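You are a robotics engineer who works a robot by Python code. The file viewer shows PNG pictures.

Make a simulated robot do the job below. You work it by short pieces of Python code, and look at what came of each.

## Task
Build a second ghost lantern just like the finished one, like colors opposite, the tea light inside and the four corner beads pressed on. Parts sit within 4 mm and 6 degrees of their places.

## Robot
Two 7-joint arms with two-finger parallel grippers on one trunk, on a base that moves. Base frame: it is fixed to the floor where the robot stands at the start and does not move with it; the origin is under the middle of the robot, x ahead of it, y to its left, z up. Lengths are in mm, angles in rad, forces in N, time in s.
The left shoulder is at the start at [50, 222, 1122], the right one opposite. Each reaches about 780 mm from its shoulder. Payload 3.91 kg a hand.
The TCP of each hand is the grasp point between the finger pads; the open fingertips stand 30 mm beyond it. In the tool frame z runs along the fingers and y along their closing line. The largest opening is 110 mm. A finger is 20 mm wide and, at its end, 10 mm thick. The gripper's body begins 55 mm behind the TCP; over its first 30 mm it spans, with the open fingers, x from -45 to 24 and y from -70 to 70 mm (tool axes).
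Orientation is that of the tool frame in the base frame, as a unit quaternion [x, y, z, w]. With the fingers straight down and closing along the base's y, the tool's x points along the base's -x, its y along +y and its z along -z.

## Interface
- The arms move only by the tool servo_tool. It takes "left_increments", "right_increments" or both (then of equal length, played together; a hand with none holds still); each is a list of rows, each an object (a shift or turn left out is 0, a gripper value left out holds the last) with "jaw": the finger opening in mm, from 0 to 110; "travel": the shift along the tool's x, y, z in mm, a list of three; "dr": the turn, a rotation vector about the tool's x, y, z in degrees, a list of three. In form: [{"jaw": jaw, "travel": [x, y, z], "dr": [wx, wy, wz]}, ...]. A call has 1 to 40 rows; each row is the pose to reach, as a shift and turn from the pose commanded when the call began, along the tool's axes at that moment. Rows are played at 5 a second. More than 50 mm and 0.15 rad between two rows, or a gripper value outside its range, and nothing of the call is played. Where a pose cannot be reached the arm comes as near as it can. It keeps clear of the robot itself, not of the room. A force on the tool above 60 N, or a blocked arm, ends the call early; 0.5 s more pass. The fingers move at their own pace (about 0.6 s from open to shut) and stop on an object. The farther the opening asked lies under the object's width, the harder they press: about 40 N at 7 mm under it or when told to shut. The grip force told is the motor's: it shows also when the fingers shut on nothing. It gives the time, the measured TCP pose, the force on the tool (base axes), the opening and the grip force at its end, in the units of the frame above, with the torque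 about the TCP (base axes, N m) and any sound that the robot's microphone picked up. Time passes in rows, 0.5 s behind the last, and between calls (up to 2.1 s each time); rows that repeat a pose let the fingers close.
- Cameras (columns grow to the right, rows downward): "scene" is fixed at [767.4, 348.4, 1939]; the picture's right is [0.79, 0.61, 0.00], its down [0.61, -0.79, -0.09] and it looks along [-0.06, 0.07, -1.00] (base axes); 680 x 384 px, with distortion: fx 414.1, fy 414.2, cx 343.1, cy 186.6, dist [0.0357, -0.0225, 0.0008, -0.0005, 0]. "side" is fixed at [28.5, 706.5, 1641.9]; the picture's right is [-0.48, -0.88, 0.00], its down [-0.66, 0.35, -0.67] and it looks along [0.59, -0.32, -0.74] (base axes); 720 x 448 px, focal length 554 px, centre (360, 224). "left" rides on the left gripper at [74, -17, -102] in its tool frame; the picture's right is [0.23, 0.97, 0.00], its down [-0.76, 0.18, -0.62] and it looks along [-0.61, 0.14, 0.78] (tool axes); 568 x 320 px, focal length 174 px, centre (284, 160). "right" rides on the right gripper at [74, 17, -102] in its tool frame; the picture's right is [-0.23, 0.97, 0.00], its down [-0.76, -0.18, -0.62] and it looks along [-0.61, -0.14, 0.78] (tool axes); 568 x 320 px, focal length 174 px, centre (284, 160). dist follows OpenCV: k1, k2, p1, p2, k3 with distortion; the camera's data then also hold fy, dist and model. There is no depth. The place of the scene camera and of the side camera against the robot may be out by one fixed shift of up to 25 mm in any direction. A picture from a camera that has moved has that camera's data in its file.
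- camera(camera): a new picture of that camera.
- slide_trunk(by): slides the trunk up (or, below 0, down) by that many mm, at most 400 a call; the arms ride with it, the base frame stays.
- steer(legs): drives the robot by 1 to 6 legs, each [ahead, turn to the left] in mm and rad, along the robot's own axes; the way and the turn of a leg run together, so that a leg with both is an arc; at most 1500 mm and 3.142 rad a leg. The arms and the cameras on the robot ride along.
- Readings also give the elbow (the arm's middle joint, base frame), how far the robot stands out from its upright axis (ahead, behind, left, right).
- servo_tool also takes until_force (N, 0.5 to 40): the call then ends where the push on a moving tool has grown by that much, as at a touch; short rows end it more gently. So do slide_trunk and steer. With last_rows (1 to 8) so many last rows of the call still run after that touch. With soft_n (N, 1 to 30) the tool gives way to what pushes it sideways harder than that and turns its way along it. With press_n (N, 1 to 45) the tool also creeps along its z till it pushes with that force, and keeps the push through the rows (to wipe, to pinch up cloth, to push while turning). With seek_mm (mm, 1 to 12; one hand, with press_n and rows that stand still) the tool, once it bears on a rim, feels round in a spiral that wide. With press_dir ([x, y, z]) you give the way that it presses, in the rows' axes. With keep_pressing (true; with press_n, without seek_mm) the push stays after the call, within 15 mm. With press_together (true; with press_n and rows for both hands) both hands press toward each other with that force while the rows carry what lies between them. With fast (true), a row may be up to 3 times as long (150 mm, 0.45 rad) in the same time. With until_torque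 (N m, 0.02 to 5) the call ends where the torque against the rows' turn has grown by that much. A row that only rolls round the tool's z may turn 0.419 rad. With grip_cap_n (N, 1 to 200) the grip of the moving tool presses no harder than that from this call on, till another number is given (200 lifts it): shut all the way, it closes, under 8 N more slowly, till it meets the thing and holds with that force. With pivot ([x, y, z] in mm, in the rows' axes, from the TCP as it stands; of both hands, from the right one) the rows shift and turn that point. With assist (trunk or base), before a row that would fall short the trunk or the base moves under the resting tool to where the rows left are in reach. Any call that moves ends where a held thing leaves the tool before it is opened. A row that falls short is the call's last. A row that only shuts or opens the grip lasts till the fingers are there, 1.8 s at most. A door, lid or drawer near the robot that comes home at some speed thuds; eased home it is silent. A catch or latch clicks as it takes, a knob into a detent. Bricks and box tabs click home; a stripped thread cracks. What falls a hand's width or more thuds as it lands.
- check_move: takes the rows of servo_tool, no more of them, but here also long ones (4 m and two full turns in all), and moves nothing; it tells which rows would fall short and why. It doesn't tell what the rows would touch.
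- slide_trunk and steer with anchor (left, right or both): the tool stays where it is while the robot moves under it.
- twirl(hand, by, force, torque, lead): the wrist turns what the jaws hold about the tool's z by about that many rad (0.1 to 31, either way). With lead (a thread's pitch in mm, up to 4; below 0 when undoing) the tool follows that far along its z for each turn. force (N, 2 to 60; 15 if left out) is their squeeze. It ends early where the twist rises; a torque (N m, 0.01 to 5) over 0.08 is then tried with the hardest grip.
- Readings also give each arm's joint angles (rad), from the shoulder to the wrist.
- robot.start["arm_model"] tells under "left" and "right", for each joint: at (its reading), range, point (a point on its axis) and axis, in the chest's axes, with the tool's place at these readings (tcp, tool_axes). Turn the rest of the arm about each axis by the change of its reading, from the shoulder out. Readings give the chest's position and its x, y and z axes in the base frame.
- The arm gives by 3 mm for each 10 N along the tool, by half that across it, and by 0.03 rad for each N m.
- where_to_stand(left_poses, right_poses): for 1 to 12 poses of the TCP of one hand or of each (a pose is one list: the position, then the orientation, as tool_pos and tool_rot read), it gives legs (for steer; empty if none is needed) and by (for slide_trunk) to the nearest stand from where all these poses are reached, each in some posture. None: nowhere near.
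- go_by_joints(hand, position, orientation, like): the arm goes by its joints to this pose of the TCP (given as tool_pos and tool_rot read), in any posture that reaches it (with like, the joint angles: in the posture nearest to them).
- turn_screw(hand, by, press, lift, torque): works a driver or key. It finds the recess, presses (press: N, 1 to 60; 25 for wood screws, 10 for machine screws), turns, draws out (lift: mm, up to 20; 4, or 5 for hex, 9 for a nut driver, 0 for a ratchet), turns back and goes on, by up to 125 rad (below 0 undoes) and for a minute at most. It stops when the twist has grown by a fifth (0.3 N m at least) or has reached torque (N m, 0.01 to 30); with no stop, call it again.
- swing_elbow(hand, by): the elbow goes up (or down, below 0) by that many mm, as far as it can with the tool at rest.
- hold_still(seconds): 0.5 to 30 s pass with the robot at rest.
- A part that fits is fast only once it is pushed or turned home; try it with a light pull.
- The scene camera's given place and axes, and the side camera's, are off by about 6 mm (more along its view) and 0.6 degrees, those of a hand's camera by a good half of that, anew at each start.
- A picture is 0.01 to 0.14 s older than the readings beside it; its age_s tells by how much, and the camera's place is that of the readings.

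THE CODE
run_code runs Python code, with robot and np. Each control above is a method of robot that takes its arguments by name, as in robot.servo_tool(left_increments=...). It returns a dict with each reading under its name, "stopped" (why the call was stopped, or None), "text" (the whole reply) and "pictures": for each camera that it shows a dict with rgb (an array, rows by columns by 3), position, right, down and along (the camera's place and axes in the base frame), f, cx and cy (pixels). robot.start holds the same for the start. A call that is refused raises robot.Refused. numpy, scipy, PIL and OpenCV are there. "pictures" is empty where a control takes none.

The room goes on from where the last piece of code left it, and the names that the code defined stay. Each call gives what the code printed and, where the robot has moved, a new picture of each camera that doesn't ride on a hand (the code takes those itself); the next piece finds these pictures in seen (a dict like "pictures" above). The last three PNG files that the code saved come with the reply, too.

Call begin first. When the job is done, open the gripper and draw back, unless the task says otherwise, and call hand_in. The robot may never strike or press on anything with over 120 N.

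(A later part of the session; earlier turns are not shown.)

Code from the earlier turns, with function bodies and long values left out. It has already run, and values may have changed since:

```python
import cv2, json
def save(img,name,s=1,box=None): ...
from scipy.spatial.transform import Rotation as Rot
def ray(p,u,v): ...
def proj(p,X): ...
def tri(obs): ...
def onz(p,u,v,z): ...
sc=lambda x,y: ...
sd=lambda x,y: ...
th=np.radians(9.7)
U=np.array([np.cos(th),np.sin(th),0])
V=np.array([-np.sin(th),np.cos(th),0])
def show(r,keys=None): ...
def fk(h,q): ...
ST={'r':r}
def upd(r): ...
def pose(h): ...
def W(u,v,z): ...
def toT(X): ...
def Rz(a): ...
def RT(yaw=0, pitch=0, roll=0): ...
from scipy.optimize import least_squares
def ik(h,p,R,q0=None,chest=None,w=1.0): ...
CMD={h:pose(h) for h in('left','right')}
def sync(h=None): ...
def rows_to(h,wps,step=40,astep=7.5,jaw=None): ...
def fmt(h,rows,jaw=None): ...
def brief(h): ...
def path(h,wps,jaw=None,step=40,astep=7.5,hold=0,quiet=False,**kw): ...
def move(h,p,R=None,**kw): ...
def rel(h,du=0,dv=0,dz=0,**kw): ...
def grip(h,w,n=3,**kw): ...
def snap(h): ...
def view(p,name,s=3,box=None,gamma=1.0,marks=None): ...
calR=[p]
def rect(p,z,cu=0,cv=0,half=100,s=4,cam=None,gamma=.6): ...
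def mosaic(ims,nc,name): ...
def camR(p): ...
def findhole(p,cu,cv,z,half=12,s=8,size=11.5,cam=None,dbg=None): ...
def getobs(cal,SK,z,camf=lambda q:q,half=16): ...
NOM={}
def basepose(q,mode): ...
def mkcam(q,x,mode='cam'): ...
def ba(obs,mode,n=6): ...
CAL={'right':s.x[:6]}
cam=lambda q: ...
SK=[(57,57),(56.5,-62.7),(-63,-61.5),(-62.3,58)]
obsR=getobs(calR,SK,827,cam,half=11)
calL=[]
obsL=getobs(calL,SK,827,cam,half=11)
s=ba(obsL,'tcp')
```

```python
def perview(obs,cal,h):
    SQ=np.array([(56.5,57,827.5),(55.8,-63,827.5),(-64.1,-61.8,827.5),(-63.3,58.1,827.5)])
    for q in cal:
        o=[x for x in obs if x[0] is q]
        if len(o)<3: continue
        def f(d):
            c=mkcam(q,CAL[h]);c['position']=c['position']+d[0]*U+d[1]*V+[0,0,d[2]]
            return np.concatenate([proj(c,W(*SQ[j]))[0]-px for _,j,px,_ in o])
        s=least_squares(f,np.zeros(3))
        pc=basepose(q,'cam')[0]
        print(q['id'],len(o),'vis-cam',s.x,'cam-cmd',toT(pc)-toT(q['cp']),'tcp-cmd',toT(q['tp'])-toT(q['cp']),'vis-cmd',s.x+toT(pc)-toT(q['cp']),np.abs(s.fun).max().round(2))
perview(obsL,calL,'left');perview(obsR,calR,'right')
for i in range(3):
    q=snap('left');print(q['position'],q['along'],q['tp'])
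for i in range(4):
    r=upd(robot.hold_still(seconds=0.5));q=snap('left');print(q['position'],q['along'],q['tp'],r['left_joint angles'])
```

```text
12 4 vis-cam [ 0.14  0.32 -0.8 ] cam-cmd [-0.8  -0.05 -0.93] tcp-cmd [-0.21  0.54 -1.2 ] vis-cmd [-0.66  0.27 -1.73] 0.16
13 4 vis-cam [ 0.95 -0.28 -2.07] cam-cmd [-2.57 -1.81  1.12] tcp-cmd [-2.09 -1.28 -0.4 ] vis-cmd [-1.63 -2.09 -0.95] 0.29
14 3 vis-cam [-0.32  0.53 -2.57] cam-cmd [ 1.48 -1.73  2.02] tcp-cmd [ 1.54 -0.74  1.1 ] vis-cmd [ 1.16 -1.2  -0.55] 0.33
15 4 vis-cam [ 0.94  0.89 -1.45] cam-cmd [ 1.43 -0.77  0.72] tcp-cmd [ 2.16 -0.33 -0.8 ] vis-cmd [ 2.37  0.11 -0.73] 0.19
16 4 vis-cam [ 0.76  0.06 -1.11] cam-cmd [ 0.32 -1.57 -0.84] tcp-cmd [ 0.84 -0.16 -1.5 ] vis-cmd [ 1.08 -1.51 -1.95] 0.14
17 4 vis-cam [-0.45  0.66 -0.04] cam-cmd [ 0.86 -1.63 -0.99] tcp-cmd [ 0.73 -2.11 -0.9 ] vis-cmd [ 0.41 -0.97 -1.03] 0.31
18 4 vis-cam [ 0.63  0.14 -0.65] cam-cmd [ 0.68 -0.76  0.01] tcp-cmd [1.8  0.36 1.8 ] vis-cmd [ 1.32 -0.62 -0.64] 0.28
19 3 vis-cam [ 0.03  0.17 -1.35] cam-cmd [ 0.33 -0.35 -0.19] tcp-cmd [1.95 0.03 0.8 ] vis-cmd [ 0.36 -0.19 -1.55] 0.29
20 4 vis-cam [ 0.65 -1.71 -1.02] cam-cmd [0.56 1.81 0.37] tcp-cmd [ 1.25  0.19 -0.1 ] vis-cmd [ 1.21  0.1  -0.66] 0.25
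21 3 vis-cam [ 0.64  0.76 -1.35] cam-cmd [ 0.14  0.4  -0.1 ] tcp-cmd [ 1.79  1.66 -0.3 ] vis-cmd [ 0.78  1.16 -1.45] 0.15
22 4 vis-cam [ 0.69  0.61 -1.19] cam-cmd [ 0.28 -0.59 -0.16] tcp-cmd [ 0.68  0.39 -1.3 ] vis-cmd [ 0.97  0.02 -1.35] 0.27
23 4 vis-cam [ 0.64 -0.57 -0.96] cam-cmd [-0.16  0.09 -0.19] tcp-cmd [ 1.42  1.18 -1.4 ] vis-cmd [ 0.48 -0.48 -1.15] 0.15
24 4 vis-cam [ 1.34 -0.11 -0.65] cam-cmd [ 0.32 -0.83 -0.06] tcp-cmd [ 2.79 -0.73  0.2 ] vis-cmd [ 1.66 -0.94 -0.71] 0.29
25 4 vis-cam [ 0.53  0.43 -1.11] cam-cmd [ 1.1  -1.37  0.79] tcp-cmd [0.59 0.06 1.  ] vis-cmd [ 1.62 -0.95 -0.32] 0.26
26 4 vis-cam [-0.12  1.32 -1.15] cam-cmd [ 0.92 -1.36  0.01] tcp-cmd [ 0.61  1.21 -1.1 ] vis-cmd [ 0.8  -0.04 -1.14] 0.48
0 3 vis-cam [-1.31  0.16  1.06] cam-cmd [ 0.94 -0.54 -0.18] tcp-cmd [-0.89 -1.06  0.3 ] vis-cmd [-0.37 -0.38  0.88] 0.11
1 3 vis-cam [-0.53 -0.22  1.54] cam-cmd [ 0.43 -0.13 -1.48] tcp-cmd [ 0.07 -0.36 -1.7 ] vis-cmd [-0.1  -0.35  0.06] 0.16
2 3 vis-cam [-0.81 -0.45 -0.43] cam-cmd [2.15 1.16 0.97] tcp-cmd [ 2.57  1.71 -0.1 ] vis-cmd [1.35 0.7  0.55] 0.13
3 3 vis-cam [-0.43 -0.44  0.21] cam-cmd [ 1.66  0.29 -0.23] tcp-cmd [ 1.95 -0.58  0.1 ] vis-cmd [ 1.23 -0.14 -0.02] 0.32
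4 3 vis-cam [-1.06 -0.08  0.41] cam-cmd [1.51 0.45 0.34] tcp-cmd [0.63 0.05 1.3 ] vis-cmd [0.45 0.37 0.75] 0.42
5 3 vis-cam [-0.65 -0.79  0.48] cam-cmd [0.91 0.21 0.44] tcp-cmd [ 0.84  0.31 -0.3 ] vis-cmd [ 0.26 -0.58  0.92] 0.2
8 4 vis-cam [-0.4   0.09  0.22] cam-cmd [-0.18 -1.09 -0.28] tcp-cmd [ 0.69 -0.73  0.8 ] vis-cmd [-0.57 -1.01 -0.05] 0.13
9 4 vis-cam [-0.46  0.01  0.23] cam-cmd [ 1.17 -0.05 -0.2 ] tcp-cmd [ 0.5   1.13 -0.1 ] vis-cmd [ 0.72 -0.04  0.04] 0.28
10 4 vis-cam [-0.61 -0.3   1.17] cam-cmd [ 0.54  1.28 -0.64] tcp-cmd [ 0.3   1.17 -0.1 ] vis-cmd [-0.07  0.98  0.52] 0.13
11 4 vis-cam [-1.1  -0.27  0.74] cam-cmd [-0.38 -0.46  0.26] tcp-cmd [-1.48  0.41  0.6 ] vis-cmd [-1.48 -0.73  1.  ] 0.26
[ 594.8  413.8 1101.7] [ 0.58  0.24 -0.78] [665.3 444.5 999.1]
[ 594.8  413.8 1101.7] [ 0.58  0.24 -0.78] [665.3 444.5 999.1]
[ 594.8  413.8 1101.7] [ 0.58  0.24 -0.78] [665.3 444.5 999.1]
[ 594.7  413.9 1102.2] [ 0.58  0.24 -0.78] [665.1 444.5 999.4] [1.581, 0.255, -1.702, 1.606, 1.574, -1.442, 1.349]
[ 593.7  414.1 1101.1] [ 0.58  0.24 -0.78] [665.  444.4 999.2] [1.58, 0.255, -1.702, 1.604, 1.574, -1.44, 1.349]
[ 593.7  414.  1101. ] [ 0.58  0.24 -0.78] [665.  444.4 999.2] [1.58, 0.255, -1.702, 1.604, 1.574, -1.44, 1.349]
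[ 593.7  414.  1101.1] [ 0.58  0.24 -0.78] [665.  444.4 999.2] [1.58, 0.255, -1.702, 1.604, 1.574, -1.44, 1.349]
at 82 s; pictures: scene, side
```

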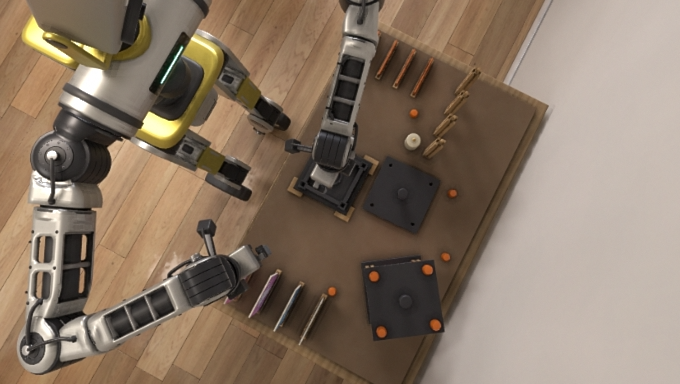

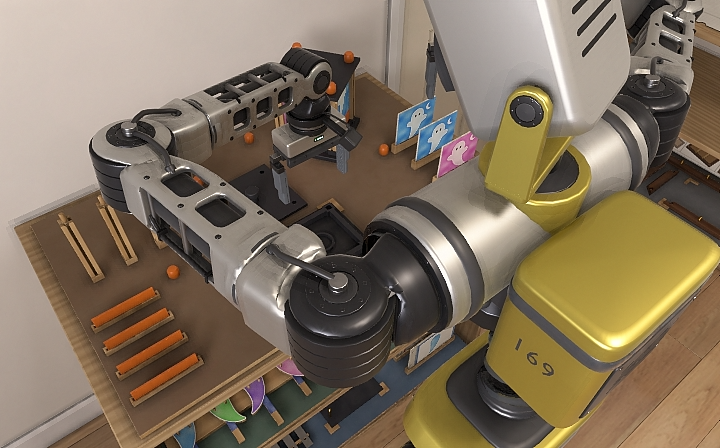

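```python
def basepose(q,mode='avg'):
    t,Rm=NOM[q['hand']]
    R=camR(q)@Rm.T;p=np.array(q['position'])-R@t
    if mode=='cam': return p,R
    if mode=='cmd': return q['cp'],q['cR']
    if mode=='tcp': return q['tp'],q['tR']
    if 'avg' not in q:
        w=[.4,.4,.2] if np.linalg.norm(q['cp']-(p+q['tp'])/2)<3 else [.5,.5,0]
        q['avg']=(w[0]*p+w[1]*q['tp']+w[2]*q['cp'],Rot.from_matrix(np.array([R,q['tR'],q['cR']])).mean(weights=w).as_matrix())
    return q['avg']
cam=lambda q:mkcam(q,CAL[q['hand']],'avg')
allv=calR+calL;obs=obsR+obsL
def sq(x):
    cu,cv,a,z,h=x;c,s_=np.cos(np.radians(a)),np.sin(np.radians(a))
    return np.array([(cu+c*i*h-s_*j*h,cv+s_*i*h+c*j*h,z) for i,j in((1,1),(1,-1),(-1,-1),(-1,1))])
idx={q['id']:i for i,q in enumerate(allv)}
def f(x):
    X=sq(x[12:17]);d=x[17:].reshape(-1,6);res=[];cs={}
    for q in allv:
        c=mkcam(q,(x[:6] if q['hand']=='right' else x[6:12])+np.r_[0,0,0,d[idx[q['id']],3:]],'avg');c['position']=c['position']+d[idx[q['id']],:3];cs[q['id']]=c
    for q,j,px,_ in obs: res.append((proj(cs[q['id']],W(*X[j]))[0]-px)/.2)
    return np.r_[np.concatenate(res),d[:,:3].ravel()/.45,d[:,3:].ravel()/.07,x[[0,1,2,6,7,8]]/3,x[[3,4,5,9,10,11]]/.3]
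s=least_squares(f,np.r_[CAL['right'],CAL['left'],-3.5,-2.5,-.4,827.5,60,np.zeros(6*len(allv))],loss='soft_l1',f_scale=2)
cov=np.linalg.inv(s.jac.T@s.jac);sg=np.sqrt(np.diag(cov))
print(s.x[:6],sg[:6]);print(s.x[6:12],sg[6:12]);print(s.x[12:17],sg[12:17]);print(np.sqrt((s.fun[:2*len(obs)]**2).mean())*.2, s.x[17:].reshape(-1,6).std(0))
CAL['right'],CAL['left']=s.x[:6],s.x[6:12];SQX=s.x[12:17]
```

```text
[ 3.46  2.58  1.25 -0.07 -0.21  0.34] [0.51 0.59 1.06 0.12 0.1  0.21]
[ 0.07 -0.45 -1.65 -0.08  0.22 -0.19] [0.44 0.51 1.04 0.1  0.08 0.21]
[ -3.7   -2.23  -0.34 827.69  59.87] [0.12 0.12 0.21 0.9  0.21]
0.13430378334637666 [0.28 0.28 0.24 0.02 0.03 0.02]
at 82 s; pictures: none, as the robot has not moved
```

```python
C0=W(SQX[0],SQX[1],0);th=th+np.radians(SQX[2])
U=np.array([np.cos(th),np.sin(th),0]);V=np.array([-np.sin(th),np.cos(th),0]);print(C0,np.degrees(th))
move('left',W(90,210,1000),RT(0,25),hold=3);a1=snap('left')
move('left',W(90,340,1000),RT(0,25),hold=3);a2=snap('left')
move('left',W(110,270,920),RT(0,20),hold=3);a3=snap('left')
view(a1,'a.png',3,gamma=.8);view(a2,'b.png',3,gamma=.8);view(a3,'c.png',3,gamma=.8);
```

```text
[659.43 440.68   0.  ] 9.363236981524526
left t=83.6 T=[ 90.77 210.15 999.7 ] err=[ 0.77  0.15 -0.3 ] rerr=[ 0.02 -0.15  0.04] F=[-0.53 -0.12 -0.5 ] Tq=[-0.02 -0.01  0.  ] w=110.0 g=0.0 
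left t=85.2 T=[  90.14  339.68 1001.4 ] err=[ 0.14 -0.32  1.4 ] rerr=[ 0.13 -0.16  0.07] F=[ 0.67  0.4  -0.4 ] Tq=[ 0.01 -0.01  0.03] w=110.0 g=0.1 
left t=86.6 T=[110.96 268.65 920.  ] err=[ 0.96 -1.35  0.  ] rerr=[ 0.1   0.01 -0.03] F=[ 0.71 -0.02 -0.3 ] Tq=[-0.02 -0.02 -0.03] w=110.0 g=0.1
at 87 s; pictures: scene, side, a.png, b.png, c.png
```

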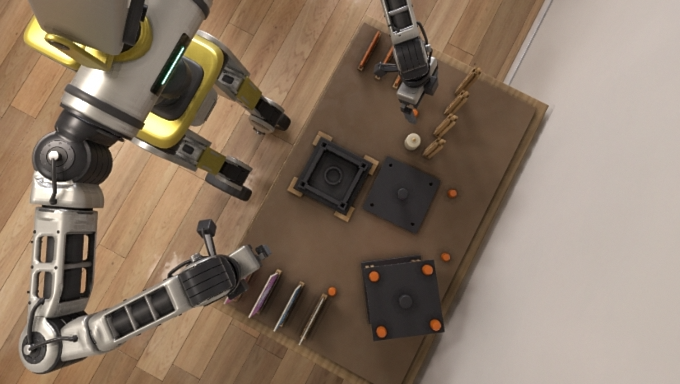

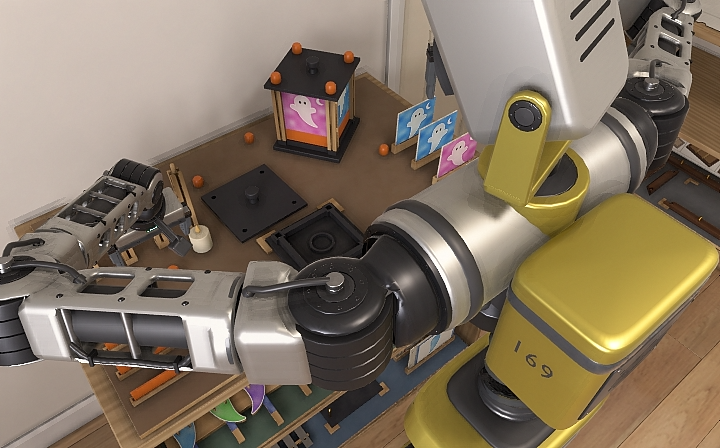

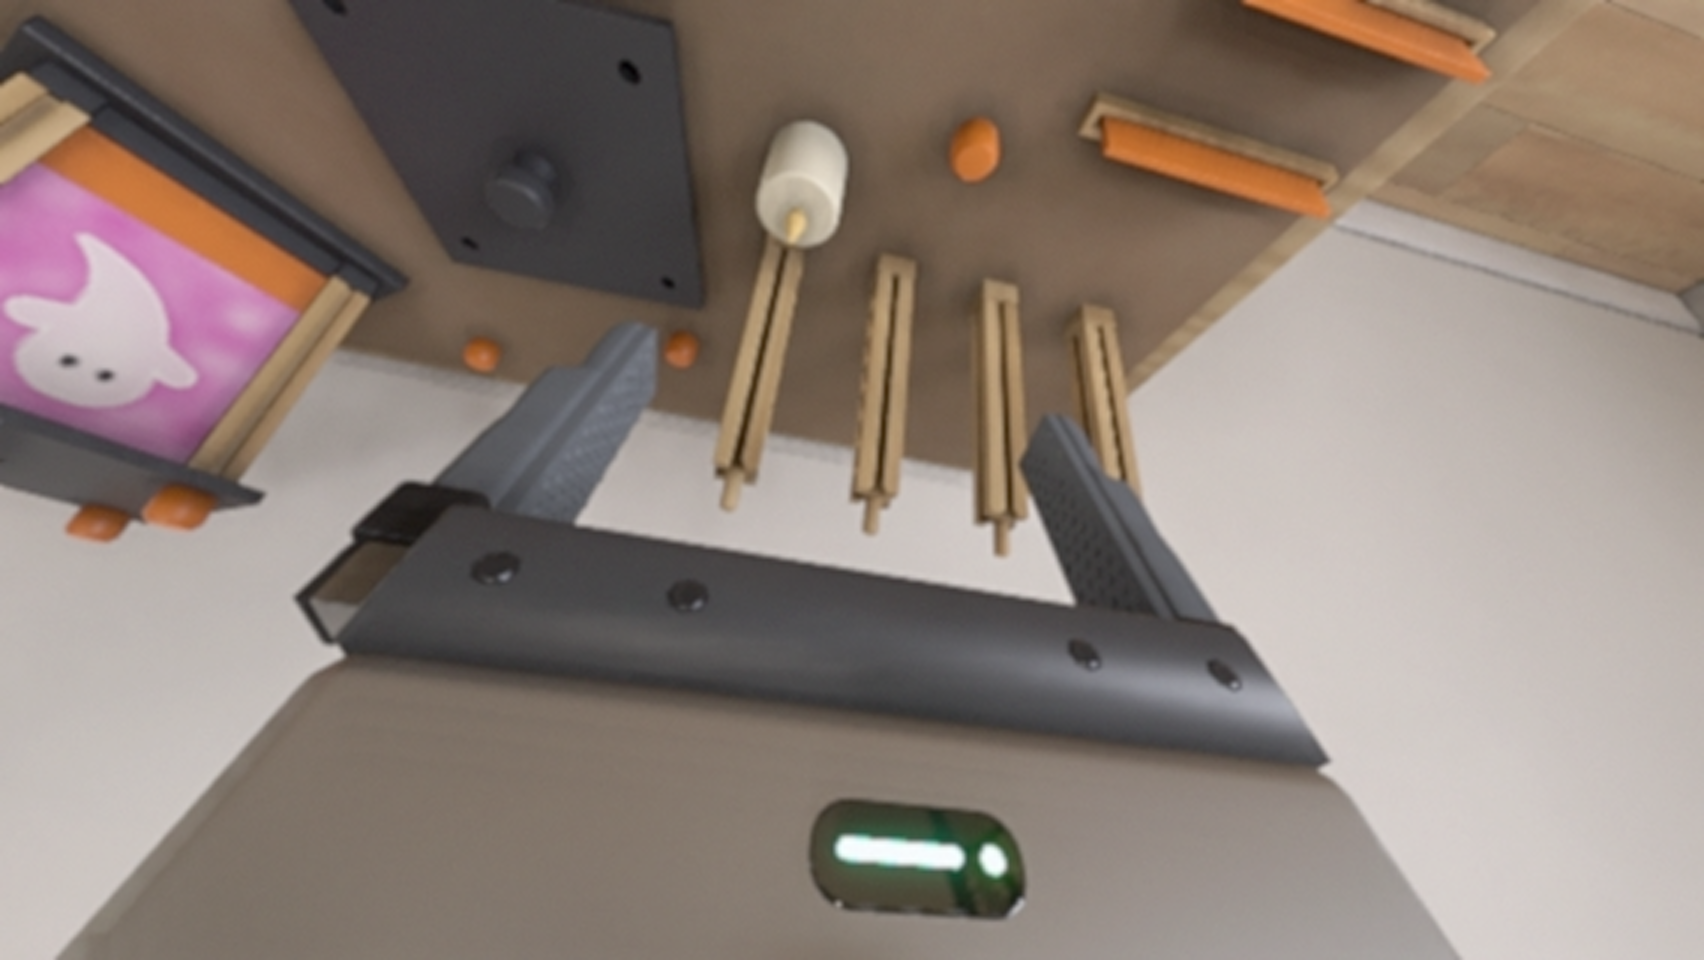

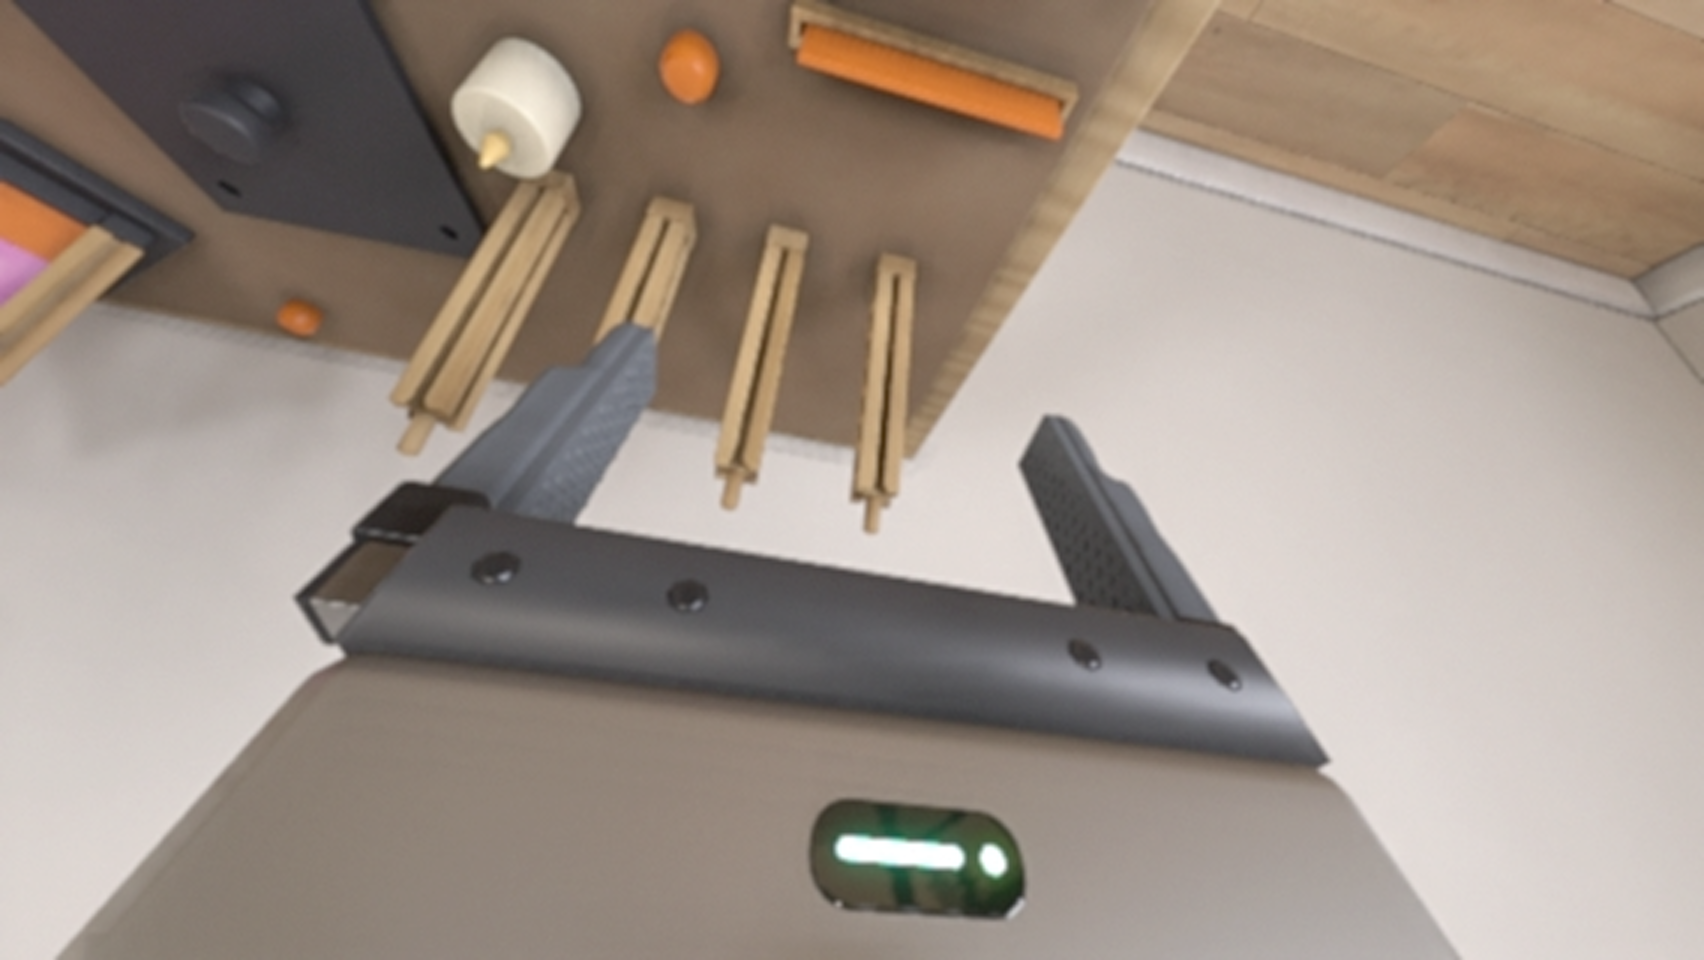

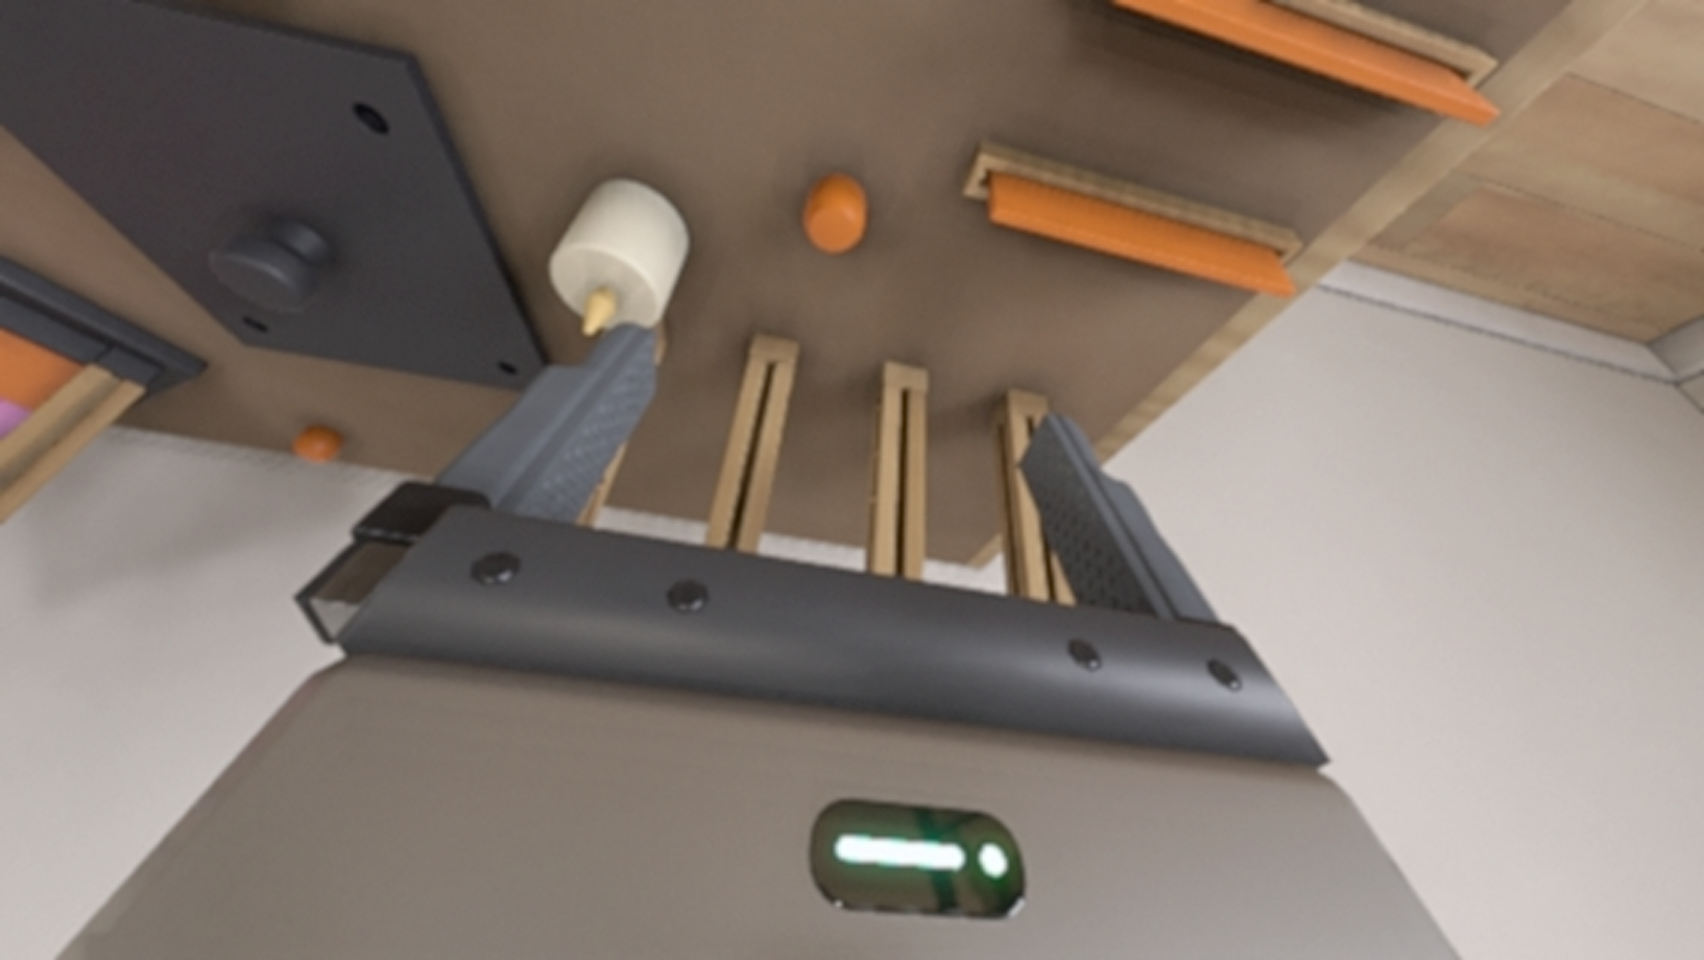

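```python
def px(p,x,y,s=3,box=(0,0)): return (cam(p),box[0]+(x+.5)/s-.5,box[1]+(y+.5)/s-.5)
def T3(*o):
    X,e=tri(o);return toT(X),np.round(e,1)
print('peg1',T3(px(a1,730,507),px(a2,408,452)))
print('peg3',T3(px(a1,1002,553),px(a2,731,506)))
print('flame',T3(px(a1,791,243),px(a2,485,169),px(a3,589,333)))
print('roofhole',T3(px(a1,629,71),px(a3,371,118)),T3(px(a1,668,282),px(a2,449,232),px(a3,507,367)),T3(px(a1,469,243),px(a2,229,188),px(a3,255,324)))
print('bead',T3(px(a1,974,149),px(a2,689,66),px(a3,835,213)),T3(px(a1,681,349),px(a2,299,317)),T3(px(a1,482,354),px(a3,317,443)))
print('holder2 L',T3(px(a1,881,253),px(a2,654,196),px(a3,755,335)),'R',T3(px(a1,914,260),px(a2,693,205),px(a3,797,343)))
print('strip ends',T3(px(a1,1104,157),px(a2,797,66),px(a3,990,220)),T3(px(a1,1328,216),px(a2,1060,140),px(a3,1292,294)))
def rectp(p,o,e1,e2,w,h,s=4,gamma=.8):
    # o: centre (table coords); e1: picture right, e2: picture up
    a=(np.arange(int(w*s))+.5)/s-w/2;b=h/2-(np.arange(int(h*s))+.5)/s
    aa,bb=np.meshgrid(a,b);T=np.array(o,float)+aa.reshape(-1,1)*np.array(e1)+bb.reshape(-1,1)*np.array(e2)
    X=C0+T[:,:1]*U+T[:,1:2]*V+T[:,2:]*np.array([0,0,1.])
    c=cam(p) if 'hand' in p else p
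    q=proj(c,X).astype(np.float32).reshape(len(b),len(a),2)
    im=cv2.remap(p['rgb'],q[...,0],q[...,1],cv2.INTER_CUBIC)
    return (255*(im/255.)**gamma).astype(np.uint8)
def ticks(im,o1,o2,w,h,s,d1=1,d2=1,step=10,grid=False):
    im=im.copy()
    for k in np.arange(np.ceil((o1-w/2)/step)*step,o1+w/2,step):
        x=int(round(((k-o1)*d1+w/2)*s-.5));cv2.line(im,(x,0),(x,im.shape[0] if grid else 8),(0,255,0),1)
        if k%(2*step)==0: cv2.putText(im,'%d'%k,(x-12,22),0,.4,(0,0,255),1)
    for k in np.arange(np.ceil((o2-h/2)/step)*step,o2+h/2,step):
        y=int(round((h/2-(k-o2)*d2)*s-.5));cv2.line(im,(0,y),(im.shape[1] if grid else 8,y),(0,255,0),1)
        if k%(2*step)==0: cv2.putText(im,'%d'%k,(10,y+4),0,.4,(0,0,255),1)
    return im
def front(p,u,v,z,w,h,s=4,**k): return ticks(rectp(p,(u,v,z),(0,-1,0),(0,0,1),w,h,s),v,z,w,h,s,d1=-1,**k)
def top(p,u,v,z,w,h,s=4,gamma=.8,**k): return ticks(rectp(p,(u,v,z),(0,-1,0),(1,0,0),w,h,s,gamma),v,u,w,h,s,d1=-1,**k)
def sidev(p,u,v,z,w,h,s=4,**k): return ticks(rectp(p,(u,v,z),(1,0,0),(0,0,1),w,h,s),u,z,w,h,s,**k)
```

```text
peg1 (array([199.29, 175.53, 973.39]), array([0.5, 0.5]))
peg3 (array([201.78, 305.79, 971.94]), array([0.5, 0.5]))
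flame (array([149.34, 180.14, 860.72]), array([0.4, 0.9, 0.5]))
roofhole (array([124.69,  98.29, 809.01]), array([0., 0.])) (array([245.84, 102.69, 807.91]), array([0.3, 0.5, 0.4])) (array([251.12, -17.85, 808.01]), array([0.1, 0.3, 0.3]))
bead (array([115.58, 254.98, 809.84]), array([0.1, 0.1, 0.1])) (array([149.84, 150.67, 942.39]), array([8.6, 8.6])) (array([364.11, -52.33, 811.82]), array([0.5, 0.5]))
holder2 L (array([189.8 , 229.36, 802.3 ]), array([0.5, 0.3, 0.3])) R (array([191.11, 249.87, 799.91]), array([0.7, 0.4, 0.5]))
strip ends (array([ 92.29, 302.54, 831.82]), array([0.2, 0.6, 0.7])) (array([ 90.95, 413.34, 829.74]), array([0.6, 1.3, 0.7]))
at 87 s; pictures: none, as the robot has not moved
```

```python
path('left',[(W(100,260,1030),RT(0,10)),(W(185,205,1020),RT(0,10))],hold=3);b1=snap('left')
move('left',W(180,335,1020),RT(0,10),hold=3);b2=snap('left')
move('left',W(160,170,1020),RT(75,0),hold=3);b3=snap('left')
move('left',W(150,360,1020),RT(-75,0),hold=3);b4=snap('left')
mosaic([view(q,None,3,(100,0,468,230),gamma=.9) for q in(b1,b2,b3,b4)],2,'a.png')
mosaic([front(a1,191,240,890,200,200,4),front(a2,191,305,890,200,200,4)],2,'b.png')
```

```text
left t=88.4 T=[ 186.84  205.76 1021.2 ] err=[1.84 0.76 1.2 ] rerr=[-0.12 -0.   -0.05] F=[ 0.71 -1.23 -0.7 ] Tq=[-0.02  0.03 -0.03] w=110.0 g=0.1 
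left t=89.9 T=[ 180.44  333.51 1021.7 ] err=[ 0.44 -1.49  1.7 ] rerr=[-0.12 -0.   -0.05] F=[ 0.07 -0.82 -0.4 ] Tq=[ 0.    0.03 -0.01] w=110.0 g=0.1 
left t=92.8 T=[ 160.78  170.63 1020.9 ] err=[0.78 0.63 0.9 ] rerr=[-0.19 -0.12  0.28] F=[-0.4   0.67  0.4 ] Tq=[ 0.    0.02 -0.02] w=110.0 g=0.0 
left t=97.5 T=[ 149.96  360.73 1020.2 ] err=[-0.04  0.73  0.2 ] rerr=[-0.15 -0.17  0.29] F=[ 0.03 -0.41 -0.2 ] Tq=[-0.02  0.    0.  ] w=110.0 g=0.0
at 98 s; pictures: scene, side, b.png
```

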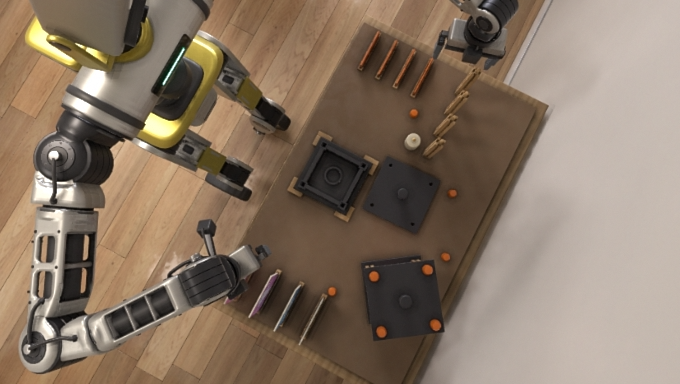

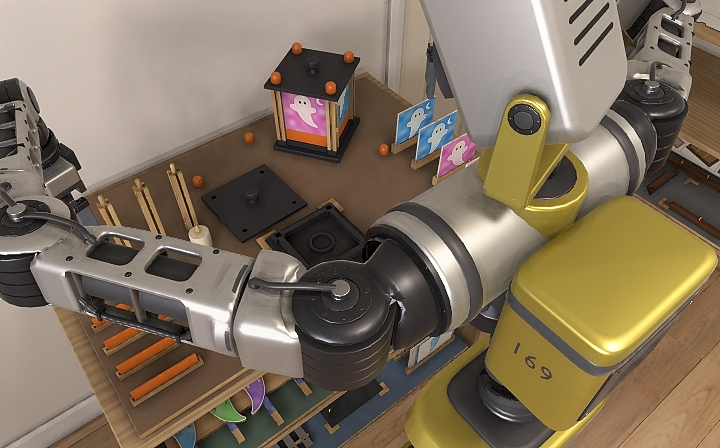

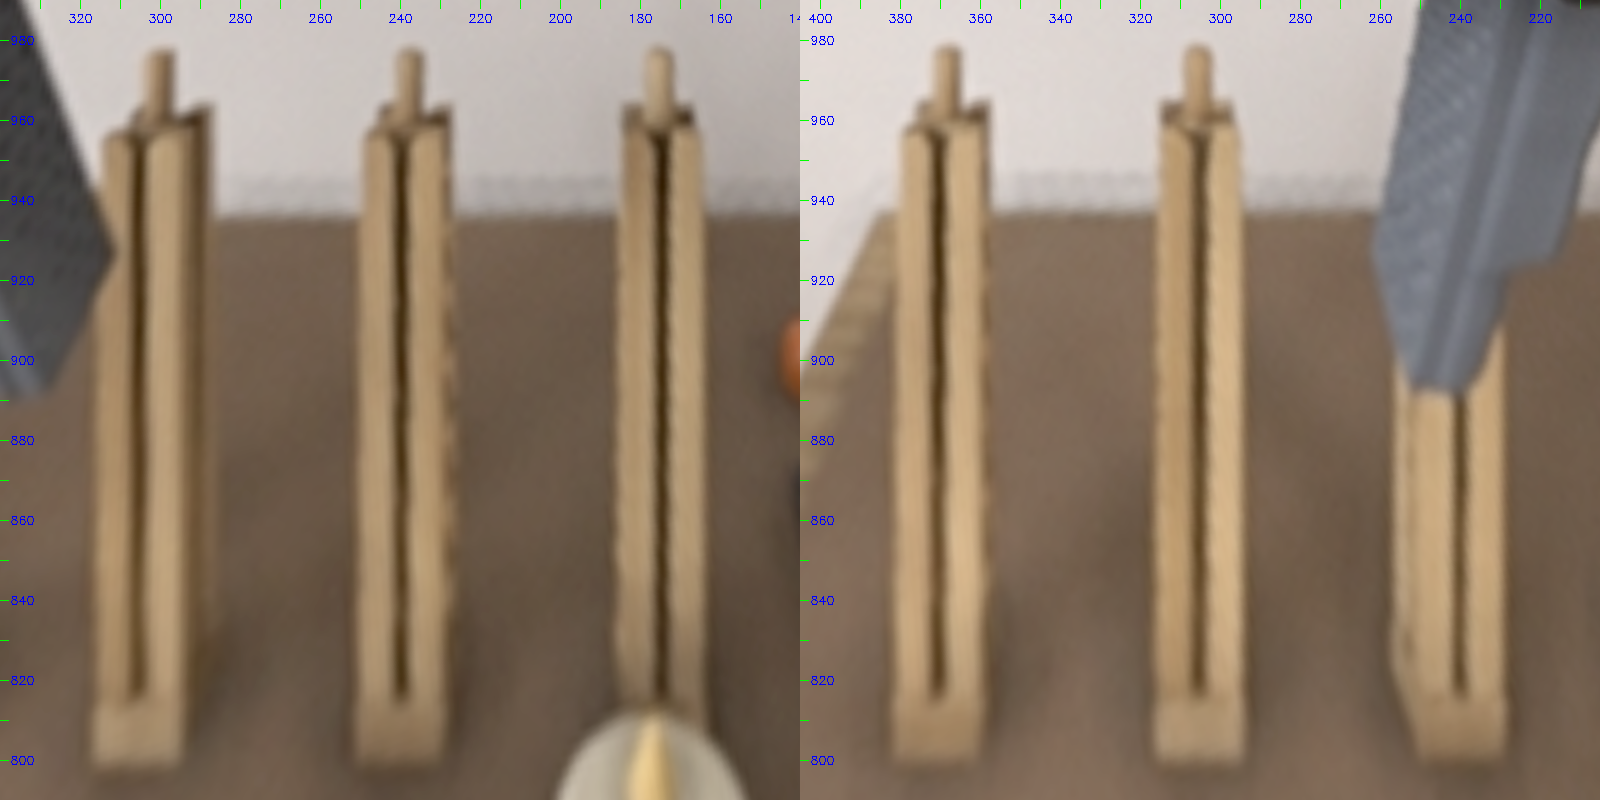

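View /workdir/runs/start0/a.png

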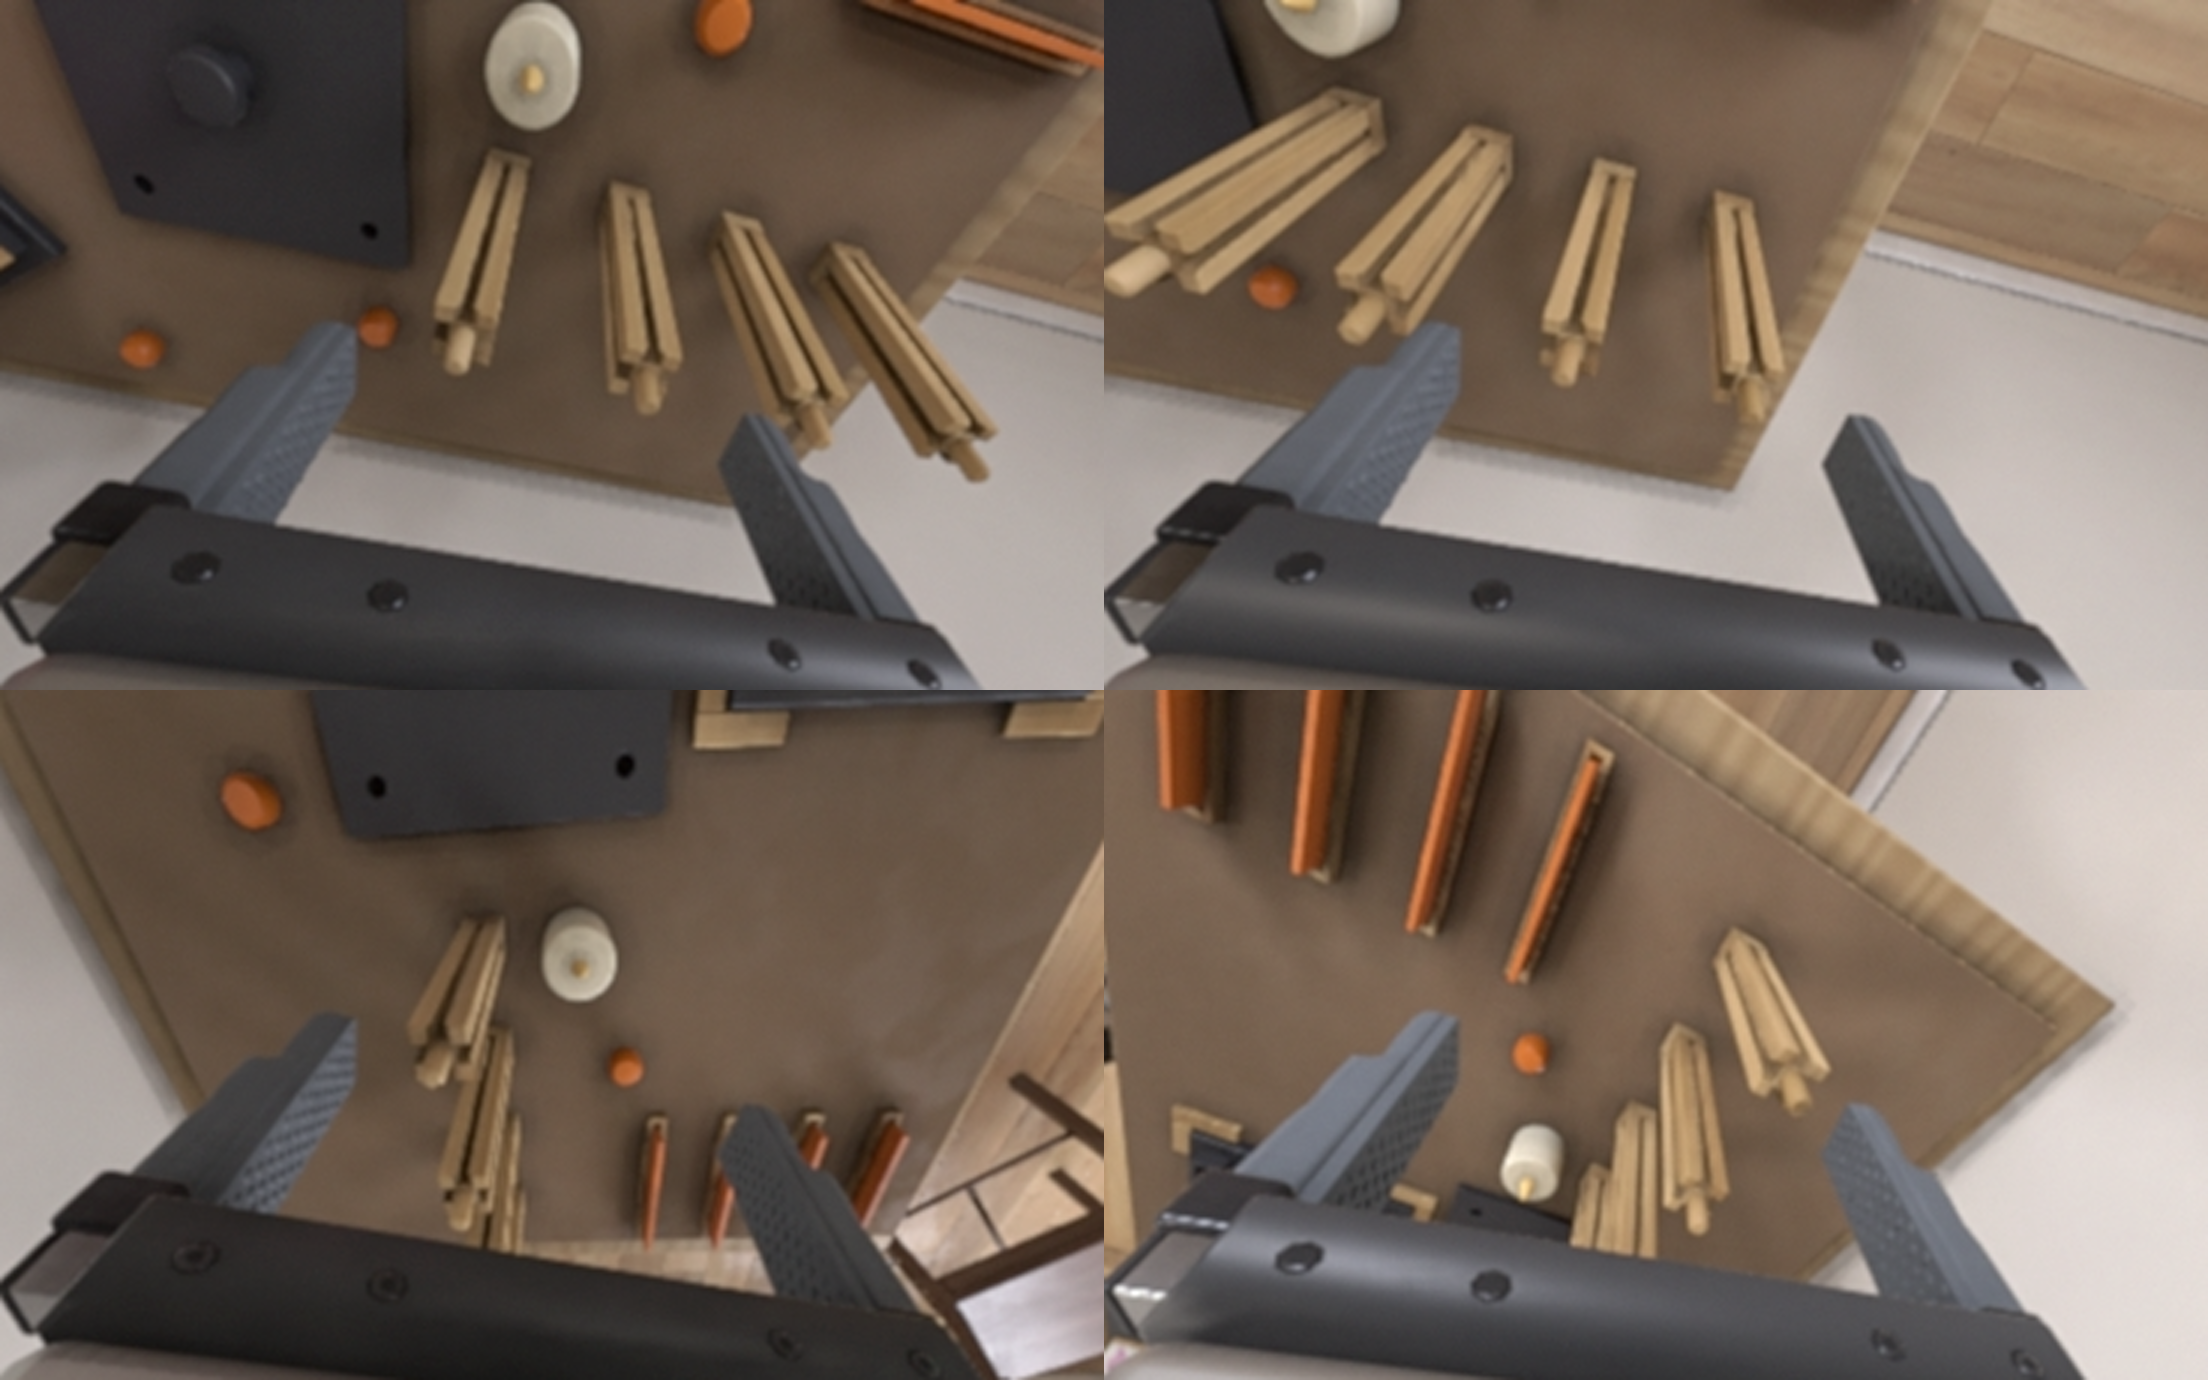

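```python
ims=[]
for q,vs in((b1,(175,240)),(b3,(175,240)),(b2,(305,370)),(b4,(305,370))):
    for v in vs: ims.append(top(q,200,v,957,50,50,8))
mosaic(ims,4,'b.png')
mosaic([sidev(b3,200,165,890,80,200,4),sidev(b3,200,230,890,80,200,4),sidev(b4,200,380,890,80,200,4),sidev(b4,200,315,890,80,200,4)],4,'c.png')
```

```text
at 98 s; pictures: b.png, c.png
```

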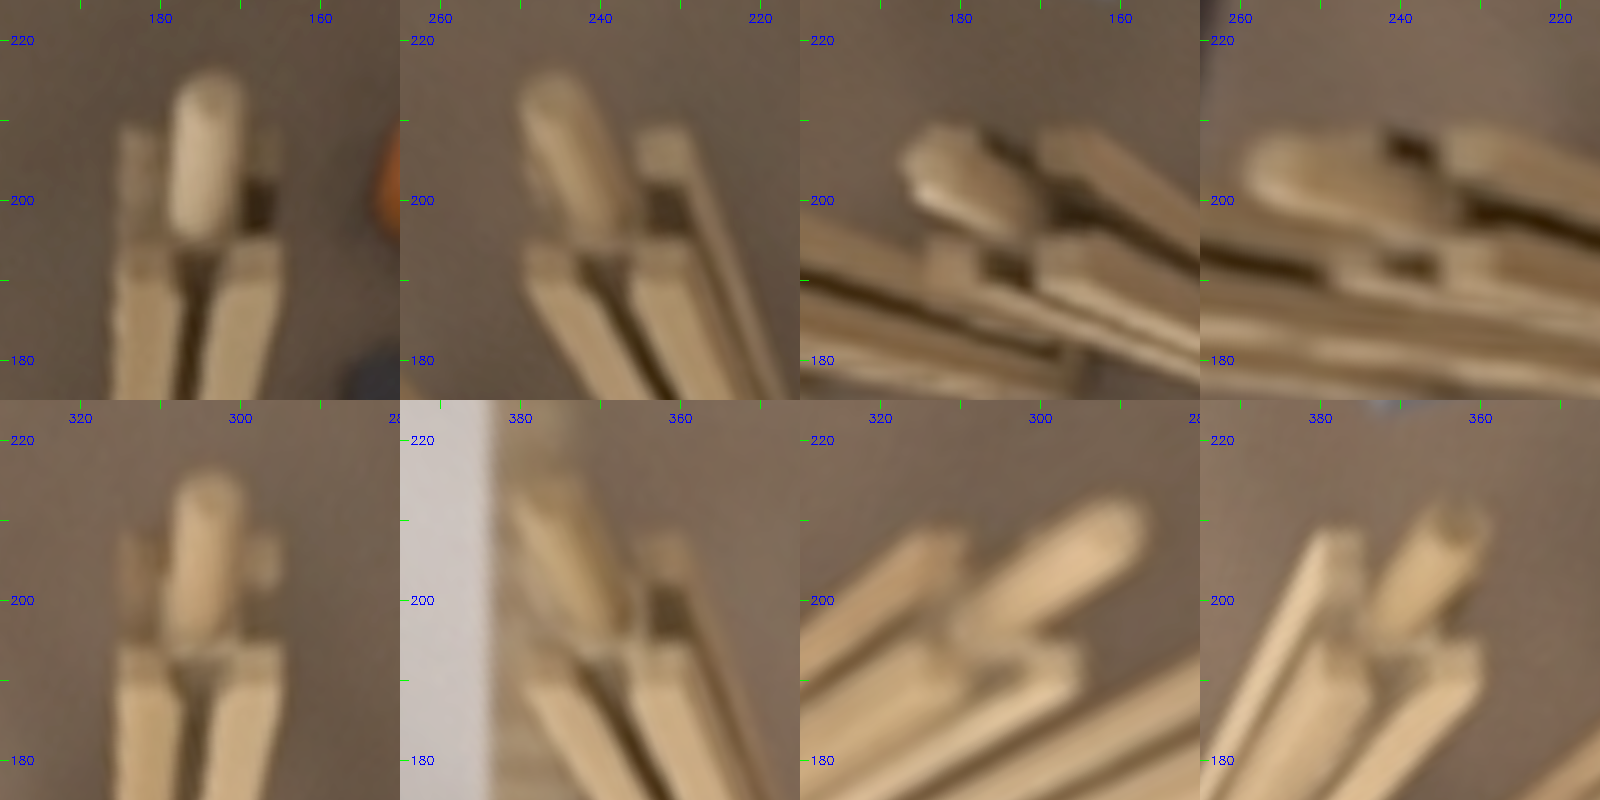

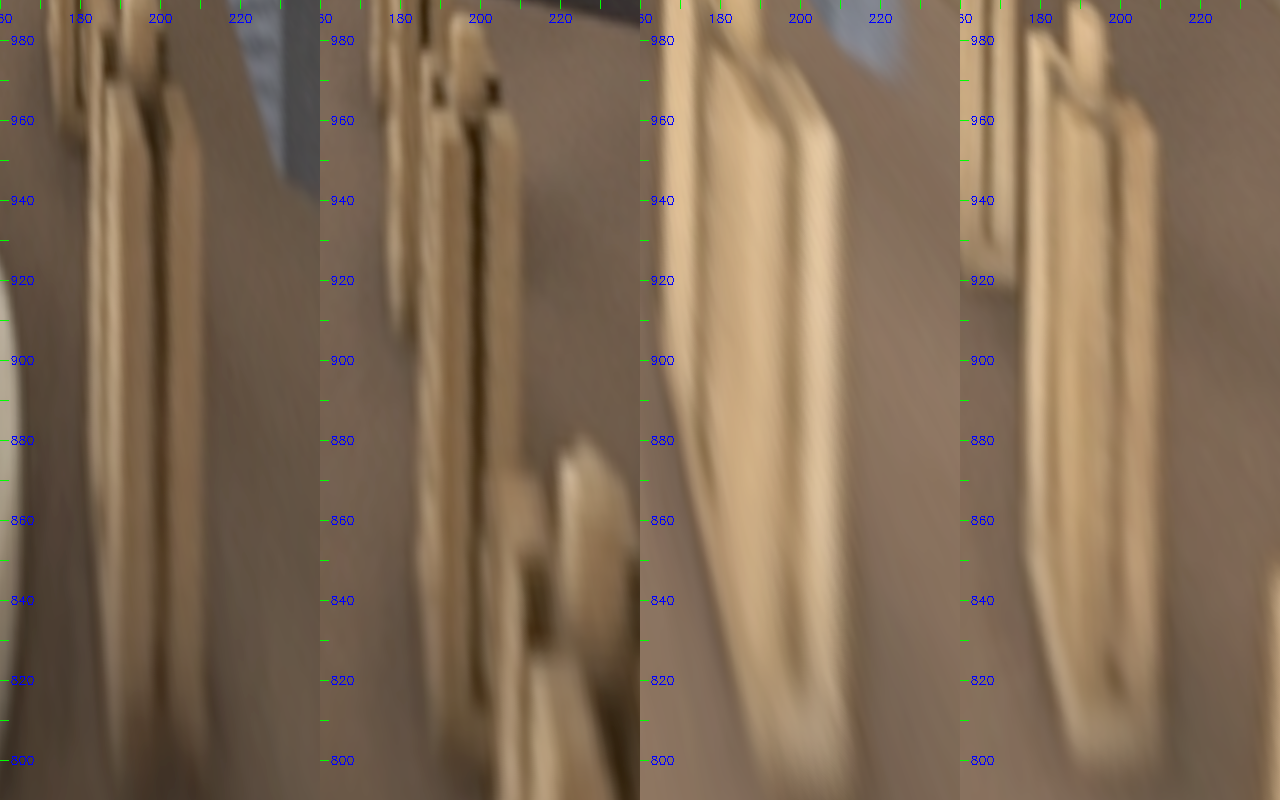

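```python
def tb(q,x,y): return px(q,x,y,3,(100,0))
print('flame',T3(px(a1,791,243),px(a2,485,169),px(a3,589,333),tb(b1,531,84),tb(b3,580,970-690),tb(b4,1524-1104,1200-690)))
ims=[top(q,150,180,z,60,60,6.5) for z in(836,841) for q in(a1,a3,b1,b3)]
ims+=[top(q,0,0,815,60,60,6.5,gamma=.5) for q in(calL[1],calL[6],calL[8],calL[13])]
mosaic(ims,4,'a.png')
move('left',W(60,355,950),RT(0,0),hold=3);c1=snap('left')
move('left',W(100,355,900),RT(0,0),hold=3);c2=snap('left')
move('left',W(60,355,900),RT(-90,0),hold=3);c3=snap('left')
view(c2,'b.png',3);view(c3,'c.png',3);
```

```text
flame (array([147.46, 179.89, 861.44]), array([0.8, 2.1, 0.8, 2.1, 3.2, 0.5]))
left t=100.2 T=[ 60.83 354.95 948.8 ] err=[ 0.83 -0.05 -1.2 ] rerr=[0.02 0.23 0.04] F=[ 0.11  0.08 -0.7 ] Tq=[-0.06 -0.    0.04] w=110.0 g=0.1 
left t=101.3 T=[100.48 355.1  900.1 ] err=[0.48 0.1  0.1 ] rerr=[ 0.02  0.23 -0.07] F=[-0.29 -0.56 -0.1 ] Tq=[-0.06  0.02 -0.04] w=110.0 g=0.1 
left t=104.4 T=[ 59.7  354.22 899.5 ] err=[-0.3  -0.78 -0.5 ] rerr=[-0.16  0.01  0.29] F=[ 0.23 -0.44 -0.2 ] Tq=[-0.03  0.06  0.02] w=110.0 g=0.1
at 104 s; pictures: scene, side, a.png, b.png, c.png
```

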